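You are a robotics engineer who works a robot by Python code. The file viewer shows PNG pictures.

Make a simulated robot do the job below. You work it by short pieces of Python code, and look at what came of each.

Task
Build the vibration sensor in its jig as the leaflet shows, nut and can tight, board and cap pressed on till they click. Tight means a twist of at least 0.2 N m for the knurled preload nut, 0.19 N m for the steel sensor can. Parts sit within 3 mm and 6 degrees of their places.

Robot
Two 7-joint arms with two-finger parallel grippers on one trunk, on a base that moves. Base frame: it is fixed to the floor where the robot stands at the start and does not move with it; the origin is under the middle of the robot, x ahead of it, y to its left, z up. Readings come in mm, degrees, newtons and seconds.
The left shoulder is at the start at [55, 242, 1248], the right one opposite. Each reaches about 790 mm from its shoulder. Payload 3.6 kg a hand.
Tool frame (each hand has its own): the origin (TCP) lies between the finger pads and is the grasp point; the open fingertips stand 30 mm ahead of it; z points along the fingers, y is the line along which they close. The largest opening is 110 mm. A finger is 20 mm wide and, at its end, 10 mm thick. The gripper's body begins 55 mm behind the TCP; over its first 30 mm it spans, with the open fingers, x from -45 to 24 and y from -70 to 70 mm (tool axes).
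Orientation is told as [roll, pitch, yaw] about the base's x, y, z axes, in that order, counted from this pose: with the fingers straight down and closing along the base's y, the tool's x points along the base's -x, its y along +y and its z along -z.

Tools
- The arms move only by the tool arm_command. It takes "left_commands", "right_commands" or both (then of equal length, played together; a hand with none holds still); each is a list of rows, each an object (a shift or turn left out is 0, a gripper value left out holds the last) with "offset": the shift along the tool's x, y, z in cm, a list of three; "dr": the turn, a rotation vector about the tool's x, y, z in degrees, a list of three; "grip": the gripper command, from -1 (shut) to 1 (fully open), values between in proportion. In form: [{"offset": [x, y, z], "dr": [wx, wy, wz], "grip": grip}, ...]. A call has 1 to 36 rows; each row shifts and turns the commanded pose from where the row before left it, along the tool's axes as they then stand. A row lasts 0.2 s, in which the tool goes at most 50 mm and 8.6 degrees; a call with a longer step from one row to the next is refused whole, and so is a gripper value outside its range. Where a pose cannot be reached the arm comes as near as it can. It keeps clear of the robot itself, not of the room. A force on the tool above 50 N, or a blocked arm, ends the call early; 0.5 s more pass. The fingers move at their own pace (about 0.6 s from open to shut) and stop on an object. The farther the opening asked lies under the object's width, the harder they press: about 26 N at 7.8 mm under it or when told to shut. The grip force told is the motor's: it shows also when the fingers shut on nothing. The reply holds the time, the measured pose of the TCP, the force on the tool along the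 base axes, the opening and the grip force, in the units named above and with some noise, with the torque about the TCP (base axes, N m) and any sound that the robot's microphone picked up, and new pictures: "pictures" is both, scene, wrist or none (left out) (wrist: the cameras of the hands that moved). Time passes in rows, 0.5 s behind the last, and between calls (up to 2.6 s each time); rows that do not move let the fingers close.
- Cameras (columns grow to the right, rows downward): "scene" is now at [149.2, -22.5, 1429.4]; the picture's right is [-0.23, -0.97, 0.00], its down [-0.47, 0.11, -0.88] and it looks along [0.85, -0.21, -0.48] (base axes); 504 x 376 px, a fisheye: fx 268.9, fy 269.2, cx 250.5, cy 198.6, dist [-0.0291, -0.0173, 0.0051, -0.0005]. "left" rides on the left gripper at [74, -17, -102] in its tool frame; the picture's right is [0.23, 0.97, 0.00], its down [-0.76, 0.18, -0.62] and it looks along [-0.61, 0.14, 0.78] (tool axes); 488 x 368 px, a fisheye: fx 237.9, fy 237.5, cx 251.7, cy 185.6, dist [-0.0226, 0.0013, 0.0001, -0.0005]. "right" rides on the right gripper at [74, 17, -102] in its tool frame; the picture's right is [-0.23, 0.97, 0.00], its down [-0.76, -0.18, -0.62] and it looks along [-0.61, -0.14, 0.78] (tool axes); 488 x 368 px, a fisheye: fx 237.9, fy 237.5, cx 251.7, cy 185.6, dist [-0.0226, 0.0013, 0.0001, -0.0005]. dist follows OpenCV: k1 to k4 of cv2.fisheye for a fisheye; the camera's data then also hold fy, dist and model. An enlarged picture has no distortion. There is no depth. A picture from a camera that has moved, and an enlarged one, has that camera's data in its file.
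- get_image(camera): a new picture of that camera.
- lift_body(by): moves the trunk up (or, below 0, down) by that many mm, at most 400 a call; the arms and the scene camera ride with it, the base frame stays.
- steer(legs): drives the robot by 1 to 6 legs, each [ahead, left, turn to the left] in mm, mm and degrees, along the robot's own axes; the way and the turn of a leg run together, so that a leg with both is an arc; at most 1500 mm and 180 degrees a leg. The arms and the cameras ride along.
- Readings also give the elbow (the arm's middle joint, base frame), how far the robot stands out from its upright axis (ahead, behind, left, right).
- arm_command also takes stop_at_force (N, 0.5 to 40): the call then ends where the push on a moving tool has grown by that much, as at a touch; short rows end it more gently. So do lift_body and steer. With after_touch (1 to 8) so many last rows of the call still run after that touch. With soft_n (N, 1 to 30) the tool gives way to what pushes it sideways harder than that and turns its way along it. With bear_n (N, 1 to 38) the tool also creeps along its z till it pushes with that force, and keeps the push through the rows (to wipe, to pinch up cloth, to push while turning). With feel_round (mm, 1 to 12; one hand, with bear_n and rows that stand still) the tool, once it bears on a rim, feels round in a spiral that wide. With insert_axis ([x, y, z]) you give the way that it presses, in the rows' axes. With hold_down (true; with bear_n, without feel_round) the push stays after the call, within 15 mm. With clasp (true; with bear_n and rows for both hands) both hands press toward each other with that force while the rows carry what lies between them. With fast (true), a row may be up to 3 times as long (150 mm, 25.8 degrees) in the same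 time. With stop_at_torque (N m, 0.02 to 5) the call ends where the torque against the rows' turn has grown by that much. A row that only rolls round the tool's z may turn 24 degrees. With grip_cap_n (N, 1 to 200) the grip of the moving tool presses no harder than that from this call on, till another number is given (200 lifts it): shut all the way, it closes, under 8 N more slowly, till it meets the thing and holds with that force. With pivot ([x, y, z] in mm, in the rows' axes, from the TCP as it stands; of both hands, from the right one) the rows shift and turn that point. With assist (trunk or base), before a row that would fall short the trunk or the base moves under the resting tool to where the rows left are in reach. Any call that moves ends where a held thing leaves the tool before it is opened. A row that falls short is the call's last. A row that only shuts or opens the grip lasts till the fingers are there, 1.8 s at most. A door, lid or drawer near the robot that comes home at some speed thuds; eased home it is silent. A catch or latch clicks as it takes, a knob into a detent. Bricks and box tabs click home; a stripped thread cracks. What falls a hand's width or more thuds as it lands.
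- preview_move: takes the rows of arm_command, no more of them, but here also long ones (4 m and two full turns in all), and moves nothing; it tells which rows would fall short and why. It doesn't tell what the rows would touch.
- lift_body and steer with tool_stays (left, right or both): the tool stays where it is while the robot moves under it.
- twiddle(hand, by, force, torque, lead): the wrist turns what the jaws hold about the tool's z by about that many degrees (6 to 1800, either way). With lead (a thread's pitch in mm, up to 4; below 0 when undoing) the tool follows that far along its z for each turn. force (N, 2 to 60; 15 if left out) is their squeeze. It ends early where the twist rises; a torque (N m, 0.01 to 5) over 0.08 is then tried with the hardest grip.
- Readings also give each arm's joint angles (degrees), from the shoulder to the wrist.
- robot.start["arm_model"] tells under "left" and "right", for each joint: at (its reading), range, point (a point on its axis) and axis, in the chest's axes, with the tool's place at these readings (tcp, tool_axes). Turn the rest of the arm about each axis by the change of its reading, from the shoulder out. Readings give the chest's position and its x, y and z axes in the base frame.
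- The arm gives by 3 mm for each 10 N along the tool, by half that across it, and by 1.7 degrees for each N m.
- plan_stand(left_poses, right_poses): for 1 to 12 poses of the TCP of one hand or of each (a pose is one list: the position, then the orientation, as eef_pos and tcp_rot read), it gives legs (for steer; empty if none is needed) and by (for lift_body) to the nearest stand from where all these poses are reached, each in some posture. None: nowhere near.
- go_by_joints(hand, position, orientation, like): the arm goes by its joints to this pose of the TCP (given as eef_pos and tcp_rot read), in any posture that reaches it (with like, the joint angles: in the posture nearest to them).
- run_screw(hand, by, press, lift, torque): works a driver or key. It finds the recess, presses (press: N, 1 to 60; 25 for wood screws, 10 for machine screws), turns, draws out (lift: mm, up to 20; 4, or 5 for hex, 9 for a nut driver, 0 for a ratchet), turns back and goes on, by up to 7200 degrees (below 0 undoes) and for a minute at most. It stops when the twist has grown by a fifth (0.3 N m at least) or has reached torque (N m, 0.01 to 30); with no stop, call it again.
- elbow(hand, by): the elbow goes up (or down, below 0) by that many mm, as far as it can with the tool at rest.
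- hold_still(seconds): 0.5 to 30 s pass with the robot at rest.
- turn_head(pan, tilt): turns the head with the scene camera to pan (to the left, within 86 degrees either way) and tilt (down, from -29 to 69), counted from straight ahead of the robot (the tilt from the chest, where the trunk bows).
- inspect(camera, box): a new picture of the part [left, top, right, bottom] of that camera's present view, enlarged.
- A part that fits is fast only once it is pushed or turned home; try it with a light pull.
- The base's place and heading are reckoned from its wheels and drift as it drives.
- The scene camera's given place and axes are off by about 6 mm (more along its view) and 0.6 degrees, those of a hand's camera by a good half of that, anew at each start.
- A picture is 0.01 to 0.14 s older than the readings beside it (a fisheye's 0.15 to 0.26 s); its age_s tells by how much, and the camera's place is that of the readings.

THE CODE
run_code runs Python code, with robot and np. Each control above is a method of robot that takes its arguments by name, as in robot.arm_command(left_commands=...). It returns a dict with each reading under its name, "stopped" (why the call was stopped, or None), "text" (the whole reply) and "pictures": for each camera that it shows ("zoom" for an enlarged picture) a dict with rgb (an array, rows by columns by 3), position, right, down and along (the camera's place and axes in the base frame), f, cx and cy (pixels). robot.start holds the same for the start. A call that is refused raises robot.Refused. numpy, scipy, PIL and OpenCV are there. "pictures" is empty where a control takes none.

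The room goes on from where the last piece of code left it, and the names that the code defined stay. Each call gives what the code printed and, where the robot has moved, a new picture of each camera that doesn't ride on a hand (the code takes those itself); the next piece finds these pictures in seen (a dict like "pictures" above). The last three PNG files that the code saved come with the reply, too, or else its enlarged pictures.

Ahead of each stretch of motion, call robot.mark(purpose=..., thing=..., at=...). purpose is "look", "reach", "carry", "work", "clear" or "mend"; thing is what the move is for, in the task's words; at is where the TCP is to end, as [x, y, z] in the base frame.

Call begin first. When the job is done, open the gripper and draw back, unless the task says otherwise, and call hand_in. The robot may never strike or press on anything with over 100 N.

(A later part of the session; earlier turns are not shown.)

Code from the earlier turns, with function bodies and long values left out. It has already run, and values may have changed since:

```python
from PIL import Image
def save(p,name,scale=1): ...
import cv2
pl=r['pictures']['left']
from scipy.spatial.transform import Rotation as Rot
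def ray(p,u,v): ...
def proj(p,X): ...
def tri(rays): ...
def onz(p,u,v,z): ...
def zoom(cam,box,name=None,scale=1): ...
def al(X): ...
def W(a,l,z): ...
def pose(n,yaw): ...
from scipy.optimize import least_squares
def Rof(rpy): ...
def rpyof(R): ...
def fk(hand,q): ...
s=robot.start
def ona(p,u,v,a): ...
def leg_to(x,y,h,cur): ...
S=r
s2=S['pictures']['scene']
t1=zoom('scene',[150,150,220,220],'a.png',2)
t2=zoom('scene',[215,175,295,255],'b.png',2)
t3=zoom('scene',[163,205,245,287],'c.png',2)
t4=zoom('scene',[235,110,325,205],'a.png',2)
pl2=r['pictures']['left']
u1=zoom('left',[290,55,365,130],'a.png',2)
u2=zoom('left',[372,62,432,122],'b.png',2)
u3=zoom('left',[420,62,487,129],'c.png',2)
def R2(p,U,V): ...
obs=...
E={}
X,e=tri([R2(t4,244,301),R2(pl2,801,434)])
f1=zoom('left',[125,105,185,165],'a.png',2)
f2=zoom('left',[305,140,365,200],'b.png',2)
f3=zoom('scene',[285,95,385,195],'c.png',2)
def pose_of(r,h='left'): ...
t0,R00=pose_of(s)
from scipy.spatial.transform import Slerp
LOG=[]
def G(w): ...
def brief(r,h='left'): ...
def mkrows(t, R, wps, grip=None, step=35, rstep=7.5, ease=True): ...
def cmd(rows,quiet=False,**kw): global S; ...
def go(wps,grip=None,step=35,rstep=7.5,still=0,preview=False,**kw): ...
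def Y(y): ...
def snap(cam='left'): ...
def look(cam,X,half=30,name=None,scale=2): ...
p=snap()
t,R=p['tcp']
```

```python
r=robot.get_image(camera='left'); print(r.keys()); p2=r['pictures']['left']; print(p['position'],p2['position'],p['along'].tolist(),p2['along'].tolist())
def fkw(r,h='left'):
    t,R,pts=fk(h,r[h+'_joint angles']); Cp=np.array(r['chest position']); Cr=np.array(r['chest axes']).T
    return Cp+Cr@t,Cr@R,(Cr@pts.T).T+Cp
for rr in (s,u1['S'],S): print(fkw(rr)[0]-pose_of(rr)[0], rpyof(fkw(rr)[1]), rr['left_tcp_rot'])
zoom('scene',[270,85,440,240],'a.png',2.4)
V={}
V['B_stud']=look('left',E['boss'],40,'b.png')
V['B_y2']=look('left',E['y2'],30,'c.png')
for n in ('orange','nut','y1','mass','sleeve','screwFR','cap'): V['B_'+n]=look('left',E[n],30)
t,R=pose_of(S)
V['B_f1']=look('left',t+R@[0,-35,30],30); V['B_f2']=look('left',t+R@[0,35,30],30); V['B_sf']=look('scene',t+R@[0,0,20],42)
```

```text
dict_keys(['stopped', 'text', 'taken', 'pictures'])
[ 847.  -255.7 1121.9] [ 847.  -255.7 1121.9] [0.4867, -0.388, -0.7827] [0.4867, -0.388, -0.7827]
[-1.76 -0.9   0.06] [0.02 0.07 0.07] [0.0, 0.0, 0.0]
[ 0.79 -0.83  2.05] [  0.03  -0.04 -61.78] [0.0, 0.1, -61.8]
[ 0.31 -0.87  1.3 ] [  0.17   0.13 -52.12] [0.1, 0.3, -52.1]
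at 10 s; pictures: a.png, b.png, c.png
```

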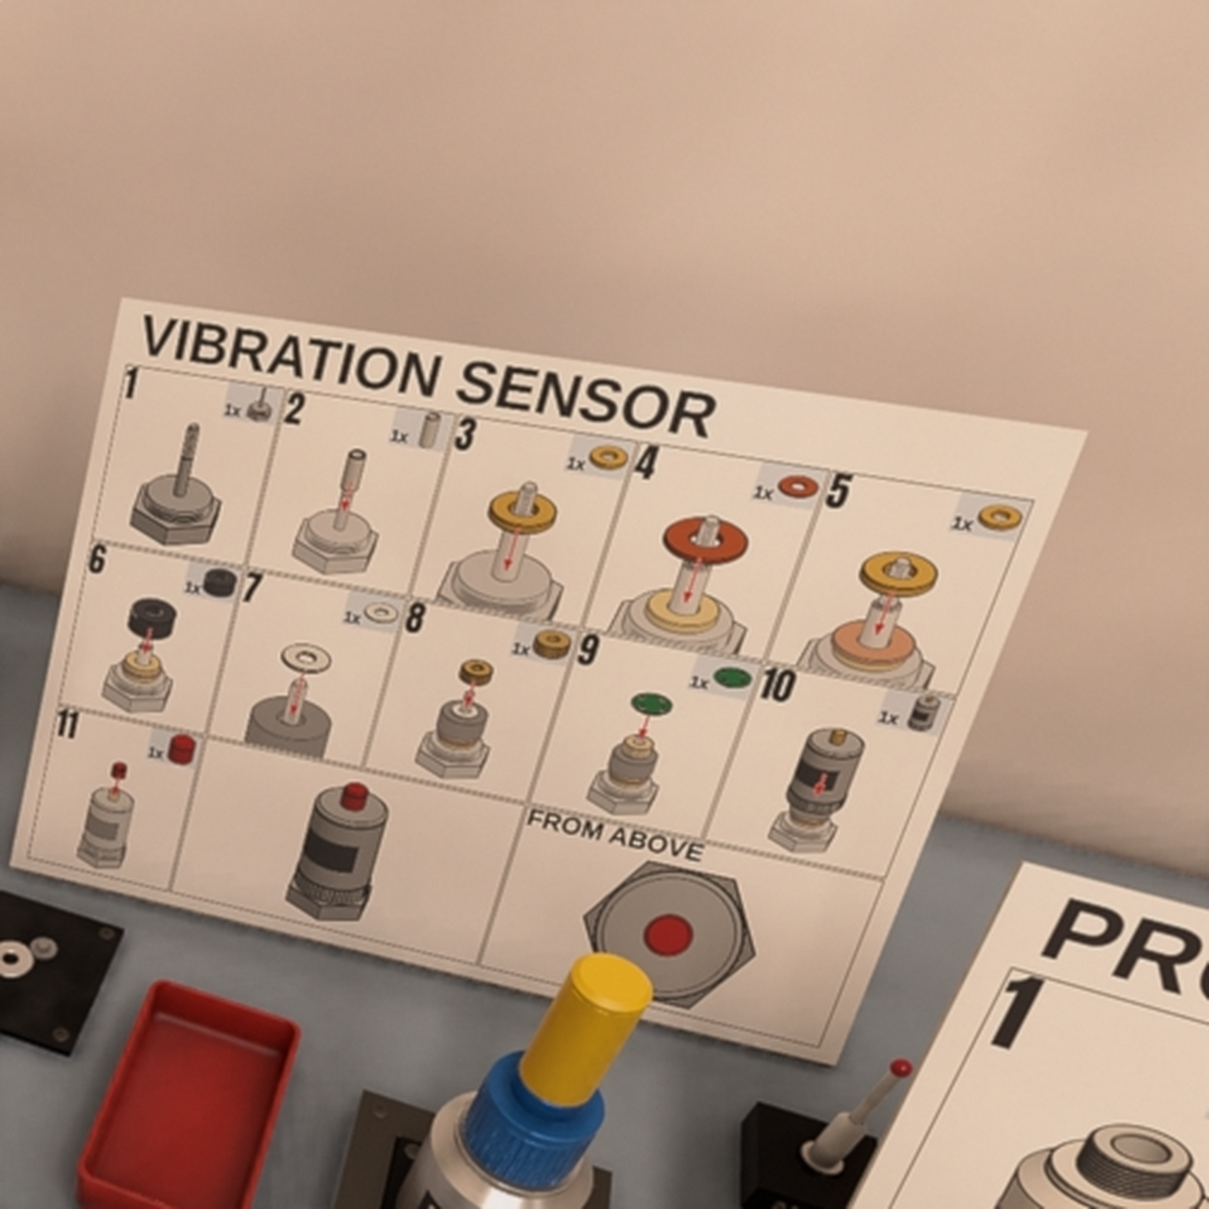

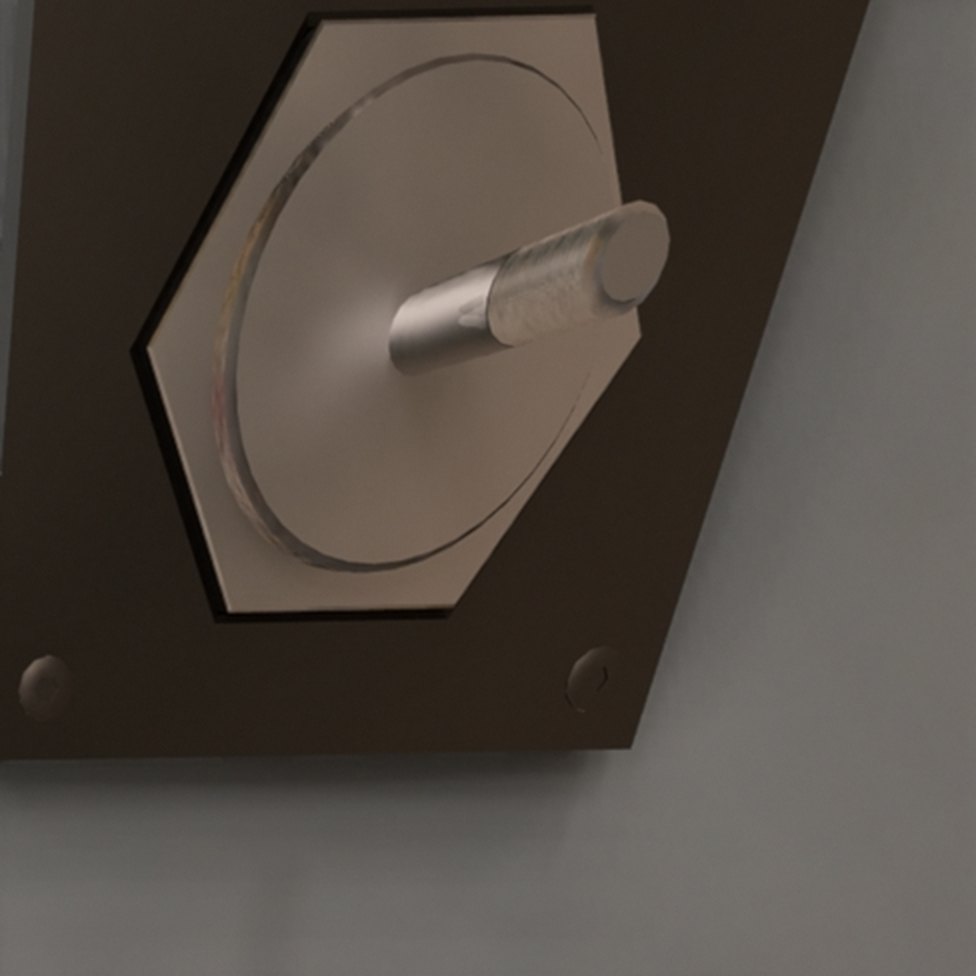

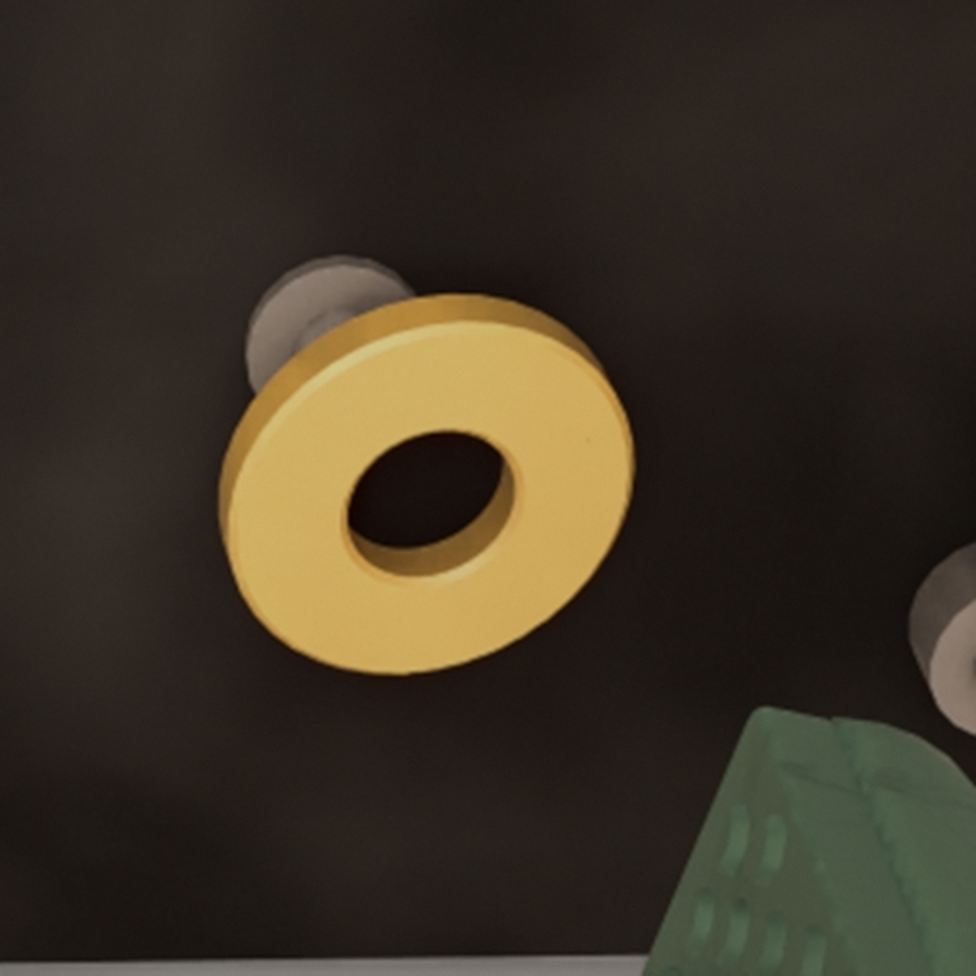

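```python
def camtool():
    p=snap(); t,R=p['tcp']; print('cam in tool',R.T@(p['position']-t),[(R.T@p[k]).round(4).tolist() for k in ('right','down','along')], 'fk-read',fkw(S)[0]-t); return p
r=go([(W(912,470,985),Y(-45))],grip=G(40),still=2)
p=camtool(); save(p,'a.png',2); V['C_full']=p
V['C_stud']=look('left',E['boss'],40,'b.png')
V['C_y2']=look('left',E['y2'],30,'c.png')
for n in ('orange','nut','y1','mass','sleeve','washer','cap'): V['C_'+n]=look('left',E[n],30)
t,R=pose_of(S)
V['C_f']=look('left',t+R@[0,0,30],50); V['C_sf']=look('scene',t+R@[0,0,20],42)
```

```text
t=11.6 stopped=None pos=[1004.6 -205.9  984.5] al=[911.94 469.02 984.5 ] rot=[-0.3, -0.1, -45.0] F=[-0.7, 0.0, 0.5] M=[-0.03, 0.03, 0.01] w=40.2 gf=0.1
   q=[70.8, 91.8, -79.3, 98.3, 115.5, -90.2, 50.1] elbow al=[ 651.61  586.14 1243.5 ] chest=[369.0, -183.1, 1250.8]
   >> left_mean force: [0.12, 0.31, -0.37]
   >> right_mean force: [0.13, -0.11, 0.29]
   >> left joints allow a turn about the tool's z of: [220.0, -120.0]
   err [-0.06 -0.98 -0.5 ] [-0.28  0.14 -0.  ]
cam in tool [  73.57  -16.72 -101.44] [[0.2259, 0.9741, 0.0002], [-0.7614, 0.1767, -0.6236], [-0.6075, 0.1406, 0.7817]] fk-read [ 0.52 -0.33  1.32]
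at 12 s; pictures: scene, a.png, b.png, c.png
```

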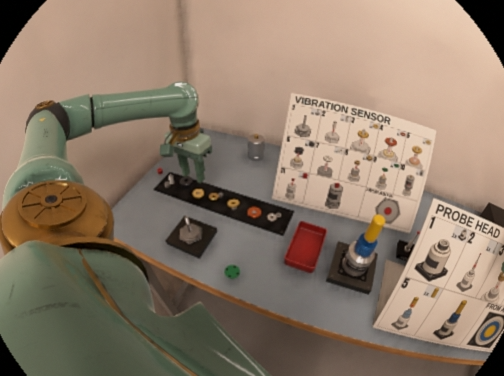

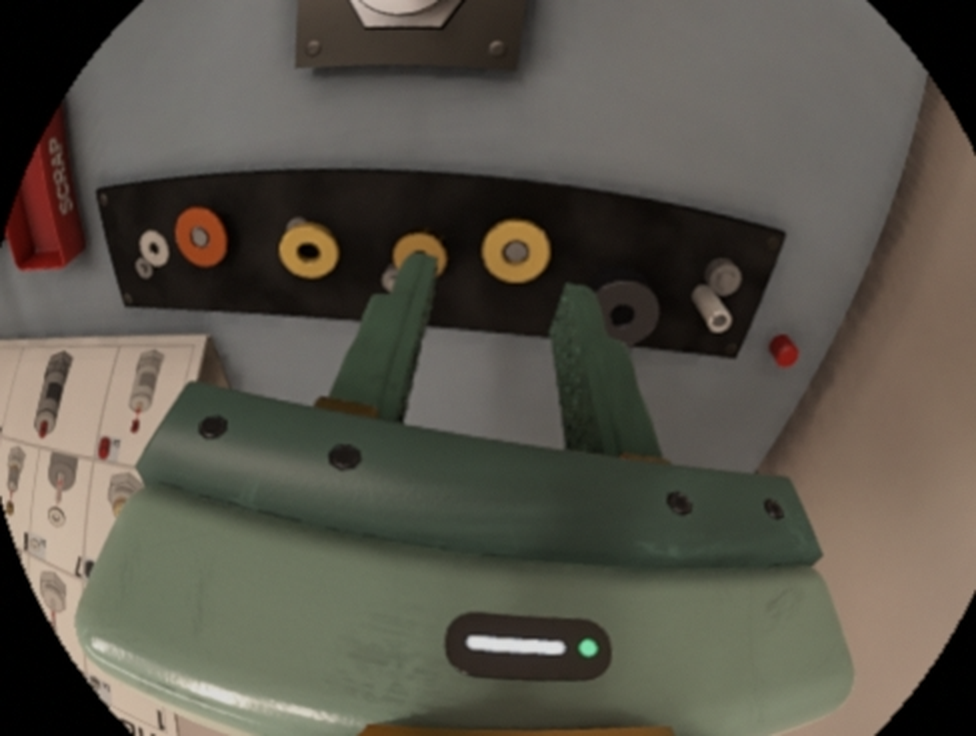

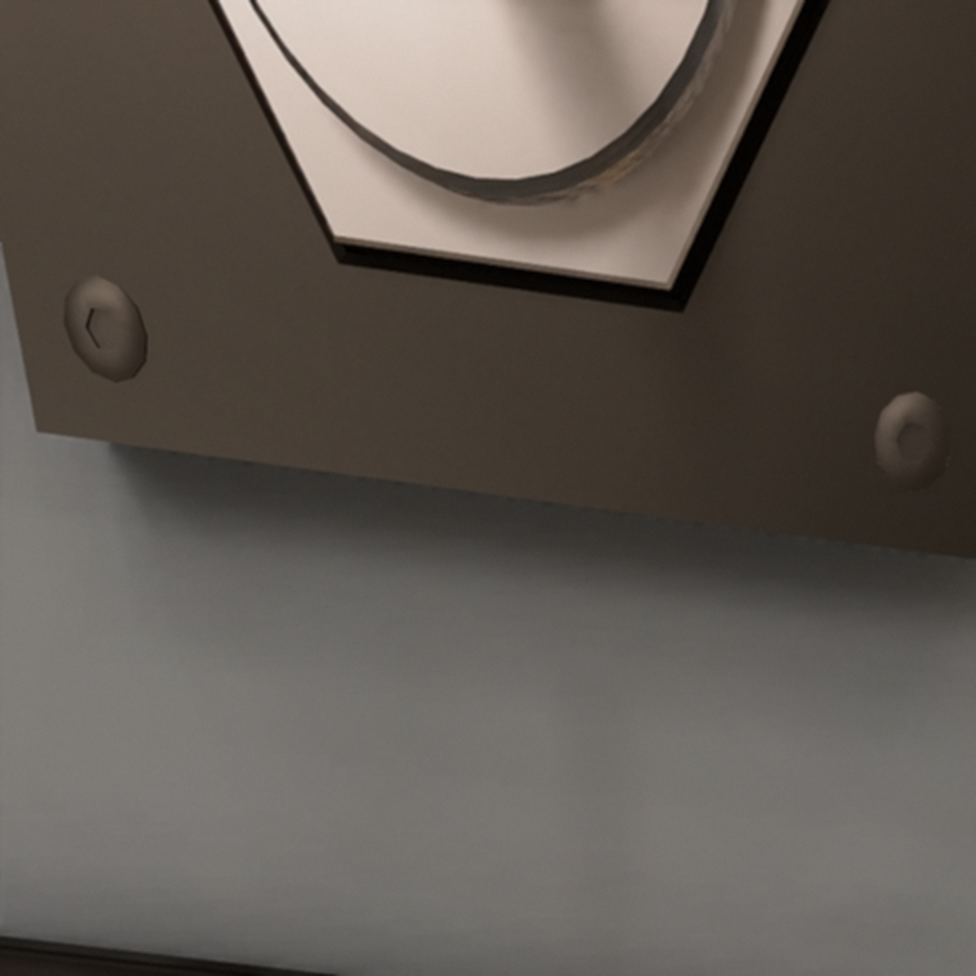

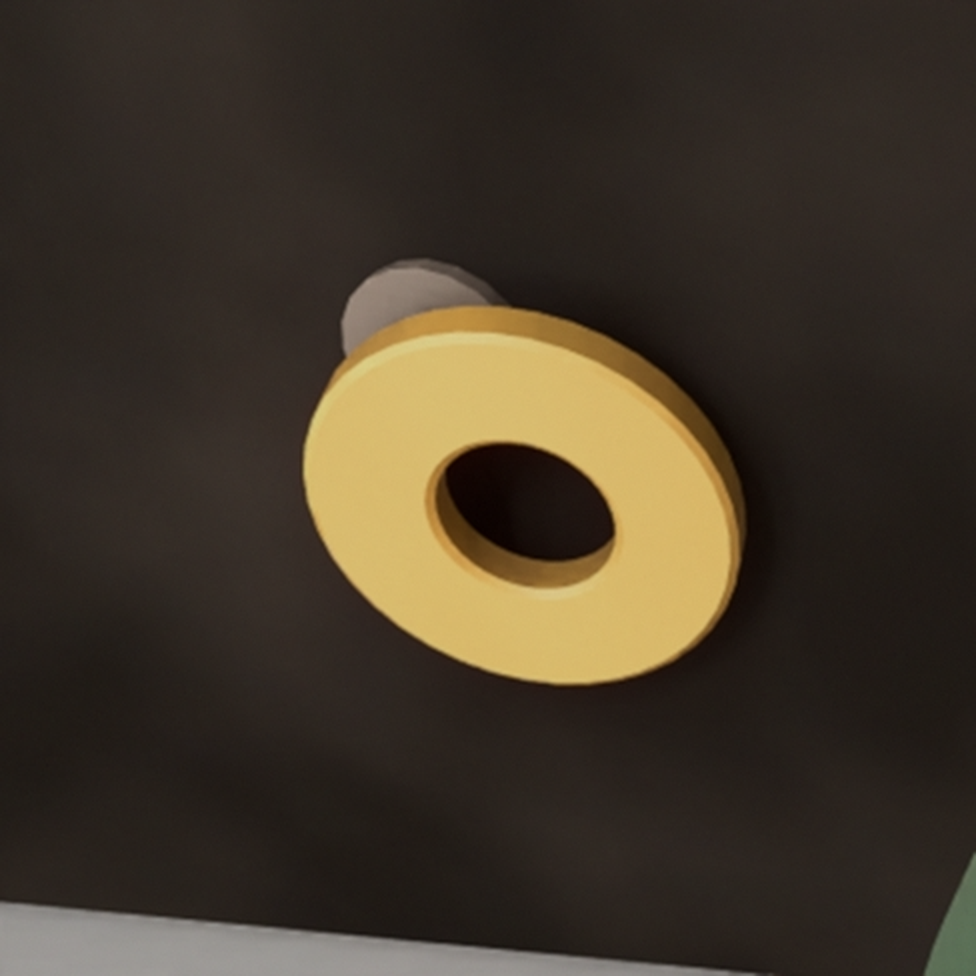

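```python
from scipy.ndimage import map_coordinates, gaussian_filter
from scipy.spatial import ConvexHull
ANG=np.linspace(0,2*np.pi,180,endpoint=False)
def axes_of(tilt):
    return Rot.from_rotvec(np.radians([tilt[0],tilt[1],0])).as_matrix()
def circ(c,M,r,dz=0,ang=ANG): return c+M[:,2]*dz+r*(np.outer(np.cos(ang),M[:,0])+np.outer(np.sin(ang),M[:,1]))
def shape(o,kind):
    # o=[x,y,z(top),tx,ty,r,h,ri]
    c=np.array(o[:3]); M=axes_of(o[3:5])
    if kind=='sil': return np.vstack([circ(c,M,o[5]),circ(c,M,o[5],-o[6])])
    if kind=='top': return circ(c,M,o[5])
    if kind=='hole': return circ(c,M,o[7])
    if kind=='holeb': return circ(c,M,o[7],-o[6])
def outline(uv,n=90):
    h=uv[ConvexHull(uv).vertices]; h=np.vstack([h,h[:1]]); seg=np.diff(h,axis=0); ln=np.linalg.norm(seg,axis=1); cs=np.r_[0,np.cumsum(ln)]
    s=np.linspace(0,cs[-1],n,endpoint=False); i=np.clip(np.searchsorted(cs,s,side='right')-1,0,len(seg)-1)
    q=h[i]+seg[i]*((s-cs[i])/ln[i])[:,None]; d=np.stack([seg[i,1],-seg[i,0]],1)/ln[i][:,None]
    if np.mean(np.sum((q-q.mean(0))*d,1))<0: d=-d
    return q,d
def grads(p):
    if 'g' not in p:
        im=p['rgb'].astype(float)
        p['g']=(np.stack([gaussian_filter(im[...,k],1.0,order=(0,1)) for k in range(3)]),np.stack([gaussian_filter(im[...,k],1.0,order=(1,0)) for k in range(3)]))
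    return p['g']
def gn(p,pts,d):
    gx,gy=grads(p); o=0
    for k in range(3):
        a=map_coordinates(gx[k],[pts[...,1],pts[...,0]],order=1,cval=0); b=map_coordinates(gy[k],[pts[...,1],pts[...,0]],order=1,cval=0)
        o=o+(a*d[...,0]+b*d[...,1])**2
    return np.sqrt(o)
def bestshift(p,q,d,R=30):
    g=np.arange(-R,R+1,1.5); sh=np.stack(np.meshgrid(g,g),-1).reshape(-1,2)
    sc=np.sqrt(gn(p,q[None]+sh[:,None],d[None])).sum(1); return sh[np.argmax(sc)]
def isfinger(p,pts):
    im=p['rgb'].astype(float); c=np.stack([map_coordinates(im[...,k],[pts[:,1],pts[:,0]],order=1,mode='nearest') for k in range(3)],1)
    return (c[:,1]>c[:,0]*0.99)&(c[:,1]>c[:,2]*1.15)&(c[:,1]>30)&(c[:,1]<c[:,0]*1.9)
def edges(p,q,d,w=4,thr=2.5,nofinger=True):
    s=np.arange(-w,w+.01,.25); pts=q[:,None]+s[None,:,None]*d[:,None]; g=gn(p,pts,d[:,None]); i=g.argmax(1)
    e=q+s[i][:,None]*d; H,Wd=p['rgb'].shape[:2]
    ok=(g.max(1)>thr)&(i>0)&(i<len(s)-1)&(e[:,0]>2)&(e[:,0]<Wd-3)&(e[:,1]>2)&(e[:,1]<H-3)
    if nofinger: ok&=~isfinger(p,e-3*d)
    return e[ok],d[ok]
def supres(uv,e,d): return np.sum(e*d,1)-(uv@d.T).max(0)
def corr(p,c):
    M=np.stack([p['right'],p['down'],p['along']],1); U_,_,V_=np.linalg.svd(M); M=U_@V_
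    M2=M@Rot.from_rotvec(np.radians(c[3:6])).as_matrix()
    q=dict(p); q['position']=p['position']+M@np.array(c[:3]); q['right'],q['down'],q['along']=M2.T
    return q
def overlay(p,curves=(),pts=(),scale=2):
    im=cv2.resize(p['rgb'],None,fx=scale,fy=scale,interpolation=cv2.INTER_CUBIC)
    for uv in curves:
        for u in np.atleast_2d(uv): cv2.circle(im,tuple(np.round(((u+.5)*scale-.5)*16).astype(int).tolist()),14,(0,255,255),-1,cv2.LINE_AA,4)
    for uv in pts:
        for u in np.atleast_2d(uv): cv2.circle(im,tuple(np.round(((u+.5)*scale-.5)*16).astype(int).tolist()),18,(255,0,255),-1,cv2.LINE_AA,4)
    return im
def montage(ims,name,cols=3,size=420):
    rows=(len(ims)+cols-1)//cols; M=np.zeros((rows*size,cols*size,3),np.uint8)
    for i,im in enumerate(ims): M[i//cols*size:(i//cols+1)*size,i%cols*size:(i%cols+1)*size]=cv2.resize(im,(size,size),interpolation=cv2.INTER_AREA)
    Image.fromarray(M).save(name)
montage([V[k]['rgb'] for k in ('B_orange','B_nut','B_y1','B_mass','B_sleeve','B_screwFR')],'a.png',3,488)
montage([V[k]['rgb'] for k in ('C_orange','C_nut','C_y1','C_mass','C_sleeve','C_washer')],'b.png',3,488)
save(V['C_f'],'c.png',2)
```

```text
at 12 s; pictures: a.png, b.png, c.png
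```

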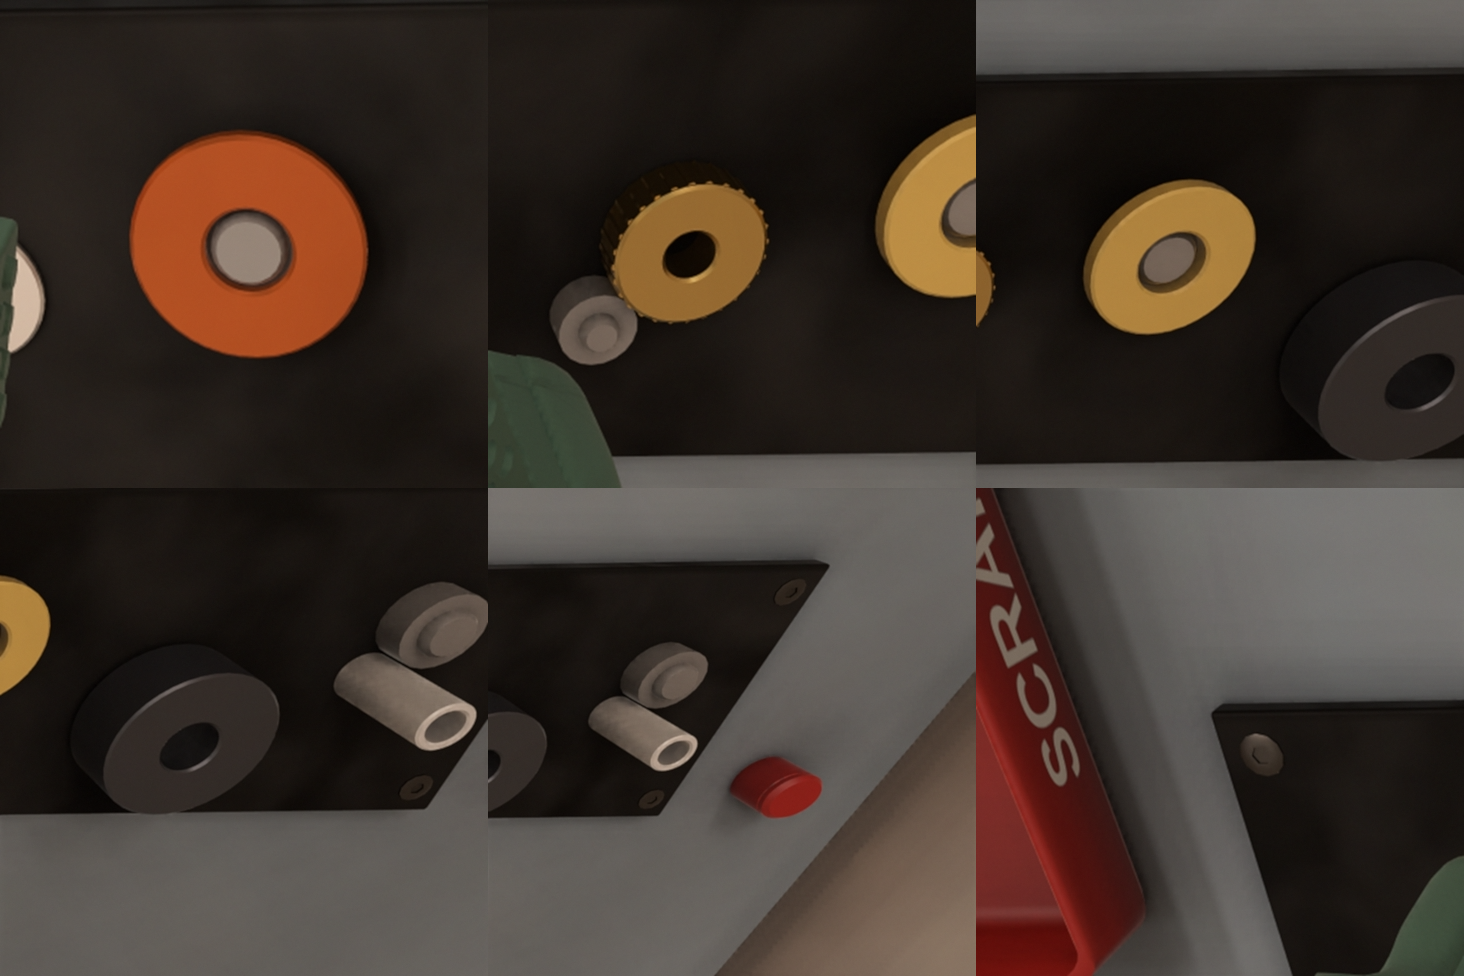

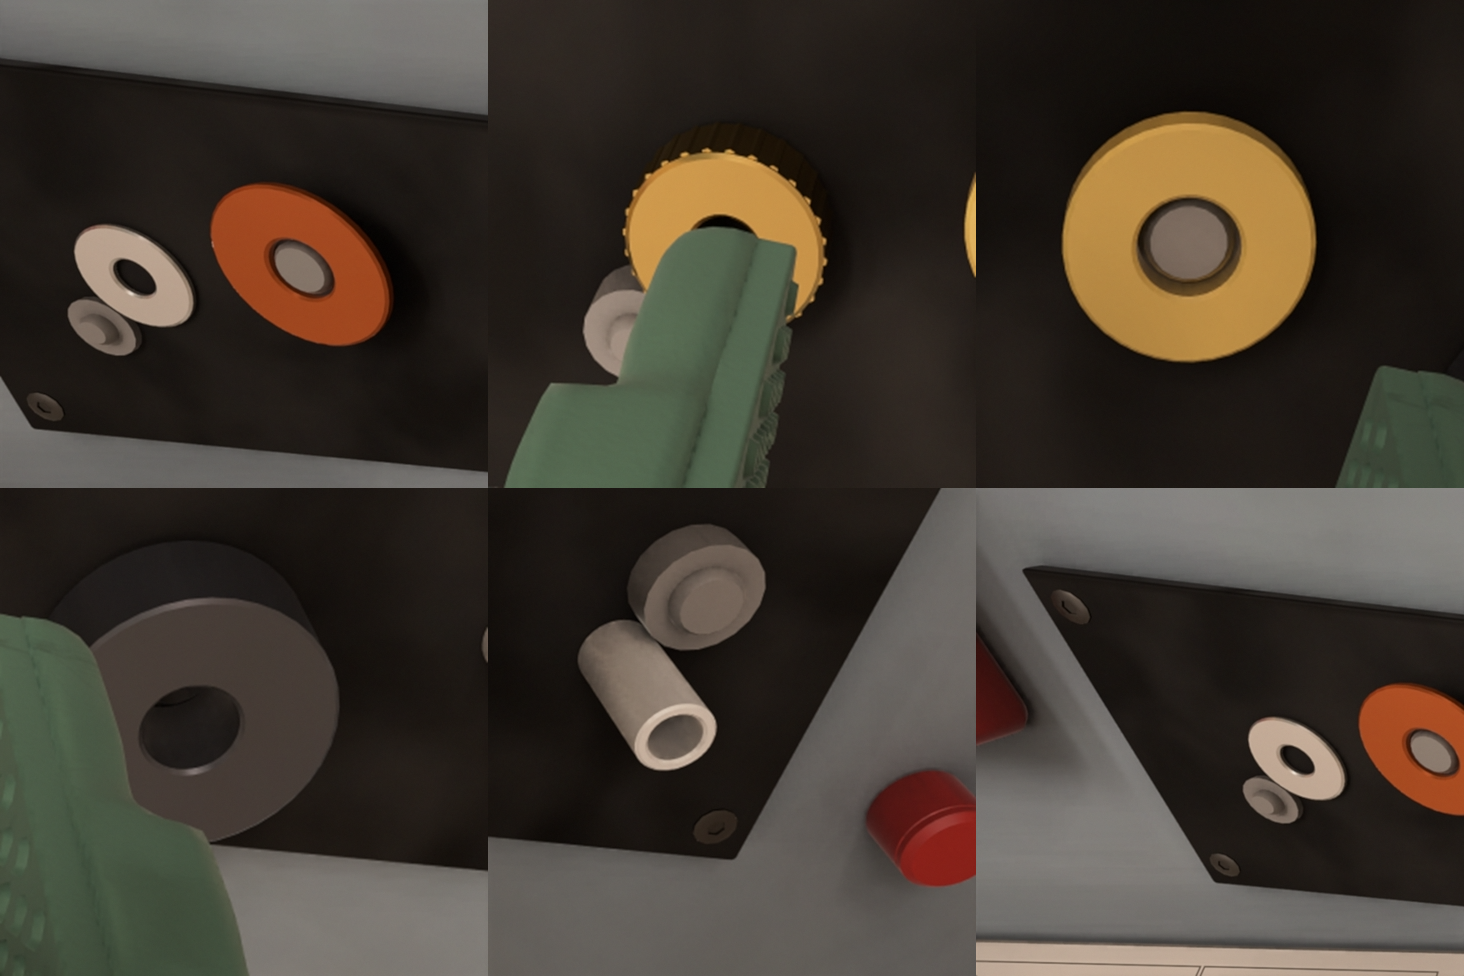

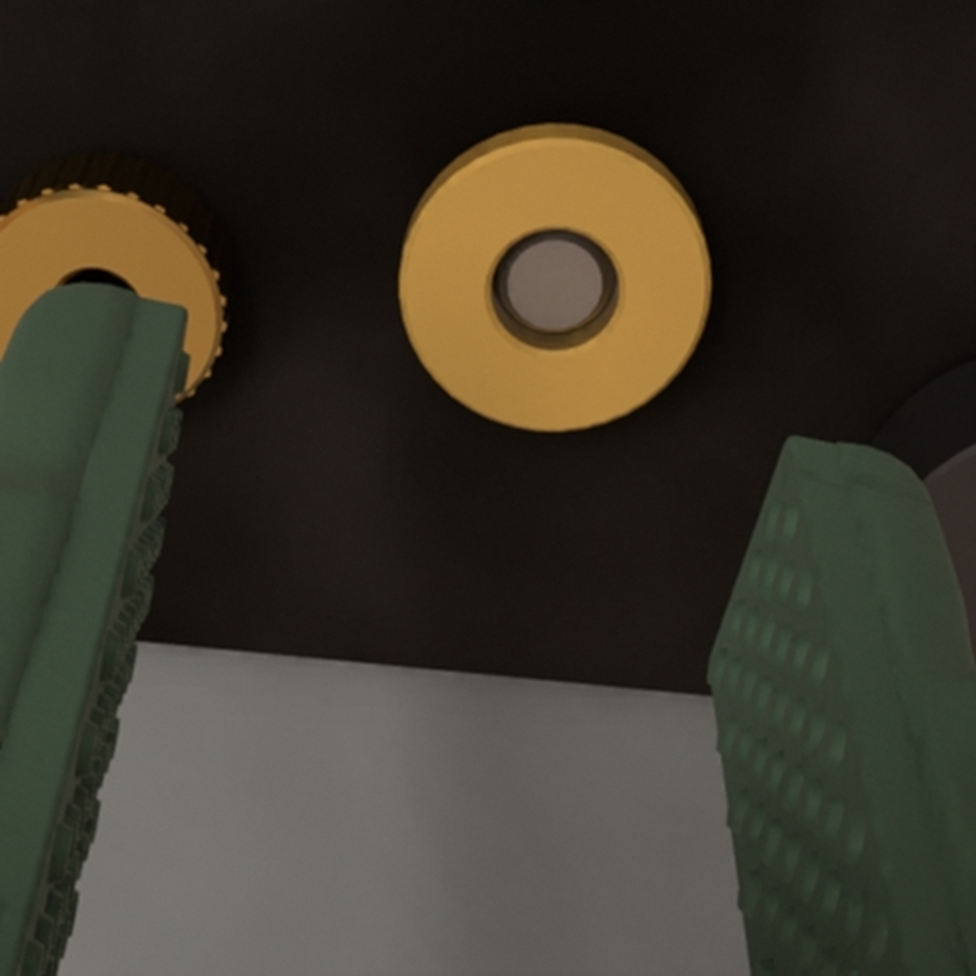

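```python
def h2(U): return (U+.5)/2-.5
for u in (u1,u2,u3,f1,f2,pl2): u['st']='A'
for u in (t1,t2,t3,t4,f3,s2): u['st']='S'
for k,v in V.items(): v['st']='S' if v['cam']=='scene' else k[0]
PO=[]  # point observations (name,pic,u,v)
for n,o in obs.items():
    if n in('boss',): continue
    for p,U,Vv in o: PO.append((n,p,h2(U),h2(Vv)))
def m1(n,k,U,Vv): PO.append((n,V[k],U%488,Vv%488))
def m2(n,p,U,Vv): PO.append((n,V[p] if isinstance(p,str) else p,h2(U),h2(Vv)))
m1('orange','B_orange',249,250); m1('nut','B_nut',690,256); m1('pegN','B_nut',601,336); m1('y1','B_y1',1172,262); m1('mass','B_mass',189,747); m1('sleeve','B_mass',445,725); m1('pegS','B_mass',454,635)
m1('screwBL','B_mass',416,787); m1('screwFL','B_sleeve',791,592); m1('cap','B_sleeve',793,797); m1('screwFR','B_screwFR',1261,755)
m2('y2','B_y2',432,504); m2('stud','B_stud',637,256); m2('jBR','B_stud',45,688); m2('jBL','B_stud',593,679)
m1('orange','C_orange',300,268); m1('washer','C_orange',135,277); m1('pegW','C_orange',95,332); m1('screwBR','C_orange',45,406); m1('y1','C_y1',1189,246); m1('mass','C_mass',191,729); m1('sleeve','C_sleeve',675,737); m1('pegS','C_sleeve',712,606); m1('screwBL','C_sleeve',715,827); m1('screwFR','C_washer',1070,607); m1('cap','C_sleeve',946,852)
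m2('y2','C_y2',523,518); m2('jBR','C_stud',106,328); m2('jBL','C_stud',912,440)
m2('hexBR','C_stud',335,238); m2('hexBL','C_stud',670,286); m2('hexBR','B_stud',229,611); m2('hexBL','B_stud',454,606); m2('hexBR',t3,514,264); m2('hexBL',t3,387,217)
m2('hexR','B_stud',149,347); m2('hexR',t3,508,383); m2('hexFR','B_stud',322,20); m2('hexFR',t3,373,455); m2('hexFL','B_stud',595,14); m2('hexFL',t3,243,405); m2('hexL','B_stud',641,337); m2('hexL',t3,255,286)
m2('jcBL','B_stud',631,748); m2('jcBL',t3,310,126); m2('jcBR','C_stud',37,431); m2('jcBR',t3,686,264)
# finger corners: (pic, tool xyz, u, v)
FO=[(f1,[10,-55,30],684,320),(f1,[-10,-55,30],688,682),(f2,[10,55,30],405,261),(f2,[-10,55,30],237,585),
    (V['C_f'],[10,-20,30],188,308),(V['C_f'],[10,20,30],789,434),(V['C_f'],[-10,20,30],706,674),
    (f3,[10,-55,30],551,955),(f3,[10,55,30],132,710),(f3,[-10,55,30],182,674)]
def BA(verbose=True):
    global CH,CS,CST,PTS
    names=sorted({o[0] for o in PO}); sts=sorted({o[1]['st'] for o in PO}-{'S'})
    X0=[tri([ray(o[1],o[2],o[3]) for o in PO if o[0]==n])[0] for n in names]
    def un(x): return x[:6],x[6:12],{s_:x[12+6*i:18+6*i] for i,s_ in enumerate(sts)},dict(zip(names,x[12+6*len(sts):].reshape(-1,3)))
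    def res(x):
        ch,cs,cst,P_=un(x); o=[]; cache={}
        def cc(p):
            if id(p) not in cache: cache[id(p)]=corr(p,cs if p['cam']=='scene' else ch+cst.get(p['st'],0))
            return cache[id(p)]
        for n,p,u,v in PO: o+=list((proj(cc(p),P_[n])-[u,v])/0.7)
        for p,xt,U,Vv in FO:
            if p['cam']=='scene':
                t,R=p['tcp']; o+=list((proj(cc(p),t+R@xt)-[h2(U),h2(Vv)])/2.5)
            else:
                q=dict(p); q.update(NOM); o+=list((proj(corr(q,ch),xt)-[h2(U),h2(Vv)])/2.0)
        o+=list(ch/[3,3,3,.4,.4,.4])+list(cs/[6,6,10,.7,.7,.7])
        for s_ in sts: o+=list(cst[s_]/[.5,.5,.5,.08,.08,.08])
        return np.array(o)
    x0=np.r_[np.zeros(12+6*len(sts)),np.ravel(X0)]
    sol=least_squares(res,x0,loss='soft_l1'); CH,CS,CST,PTS=un(sol.x)
    if verbose:
        print('hand',CH,'scene',CS); print(CST)
        for n in names: print(n,al(PTS[n]))
        r=sol.fun[:2*len(PO)].reshape(-1,2)*.7; print('rms',np.sqrt((r**2).mean()))
        for o,e in zip(PO,r):
            if np.abs(e).max()>1.5: print(o[0],o[1]['st'],e)
        print(sol.fun[2*len(PO):2*len(PO)+2*len(FO)].reshape(-1,2)*2)
NOM=dict(position=np.array([73.6,-16.8,-101.5]),right=np.array([0.2265,0.974,0.0]),down=np.array([-0.761,0.177,-0.624]),along=np.array([-0.6077,0.1413,0.7814]))
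BA()
```

```text
hand [ 1.92  0.82 -0.76 -0.   -0.08 -0.03] scene [ 1.15  1.    2.03 -0.2   0.13  0.18]
{'A': array([ 0.03,  0.03, -0.09,  0.02,  0.03,  0.07]), 'B': array([ 0.54,  0.05,  0.12,  0.02, -0.07, -0.01]), 'C': array([-0.26, -0.05, -0.07, -0.04,  0.03, -0.05])}
board [752.66 278.44 868.3 ]
cap [969.89 656.12 877.87]
hexBL [826.34 433.79 878.18]
hexBR [826.77 401.6  877.89]
hexFL [770.73 433.08 877.9 ]
hexFR [771.21 400.8  878.41]
hexL [798.4  449.78 877.39]
hexR [799.14 385.49 877.48]
jBL [835.07 458.42 874.99]
jBR [836.04 377.04 874.67]
jFL [761.16 457.84 874.69]
jFR [762.04 376.28 874.39]
jcBL [843.9  467.65 874.7 ]
jcBR [845.12 368.32 874.63]
mass [954.22 536.23 884.73]
nut [938.71 431.23 876.94]
orange [932.3  304.56 875.3 ]
pegN [955.13 419.3  875.25]
pegS [928.68 592.82 876.64]
pegW [957.47 245.09 868.72]
screwBL [977.08 619.94 866.77]
screwBR [982.57 218.4  864.84]
screwFL [904.04 620.33 865.77]
screwFR [908.84 217.55 864.7 ]
sleeve [943.48 586.19 894.24]
stud [798.41 417.81 939.41]
washer [943.56 258.23 865.81]
y1 [930.22 478.7  877.52]
y2 [941.62 371.6  872.73]
rms 0.40787637308022917
pegN S [0.03 1.57]
cap S [ 2.05 -1.64]
[[ 0.03 -0.54]
 [ 0.15  3.05]
 [ 2.21 -0.68]
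 [-1.44  5.77]
 [ 5.13 -0.82]
 [-2.37 -1.23]
 [-2.78 -1.81]
 [-0.88 -0.42]
 [-1.33 -0.35]
 [ 0.97 -0.05]]
at 12 s; pictures: none, as the robot has not moved
```

```python
r=go([(W(940,570,950),Y(-40)),(W(943.5,586.2,938),Y(-39))],grip=G(32),still=2)
p=camtool(); save(p,'a.png',2); V['D_full']=p
V['D_sleeve']=look('left',PTS['sleeve']-[0,0,12],40,'b.png')
for n in ('nut','y1','mass','cap','screwFL','y2'): V['D_'+n]=look('left',PTS[n],32)
t,R=pose_of(S)
V['D_f']=look('left',t+R@[0,0,30],45); V['D_sf']=look('scene',t+R@[0,0,40],30)
for k,v in V.items(): v['st']='S' if v['cam']=='scene' else k[0]
montage([overlay(V[k],pts=[proj(corr(V[k],CS if k=='D_sf' else CH),list(PTS.values()))],scale=1) for k in ('D_nut','D_y1','D_mass','D_cap','D_screwFL','D_sf')],'c.png',3,488)
print(proj(corr(V['D_sleeve'],CH),[PTS['sleeve'],PTS['pegS']])*2+.5)
```

```text
t=13.4 stopped=None pos=[1105.4 -133.4  937.7] al=[945.07 588.68 937.7 ] rot=[0.4, -0.3, -38.9] F=[0.6, 0.6, 0.3] M=[0.0, -0.03, -0.04] w=32.3 gf=0.0
   q=[64.8, 87.0, -81.5, 68.5, 119.8, -81.2, 26.4] elbow al=[ 673.62  570.73 1227.4 ] chest=[369.0, -183.0, 1250.8]
   >> left_mean force: [0.46, 0.18, -0.11]
   >> right_mean force: [-0.31, -0.33, 0.28]
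   >> left joints allow a turn about the tool's z of: [190.0, -140.0]
   err [ 1.57  2.48 -0.3 ] [ 0.12 -0.48  0.1 ]
cam in tool [  72.    -17.85 -101.21] [[0.2275, 0.9738, 0.0024], [-0.7618, 0.1795, -0.6224], [-0.6065, 0.1399, 0.7827]] fk-read [-0.09 -0.82  1.18]
[[461.15 592.47]
 [620.07 271.69]]
at 13 s; pictures: scene, a.png, b.png, c.png
```

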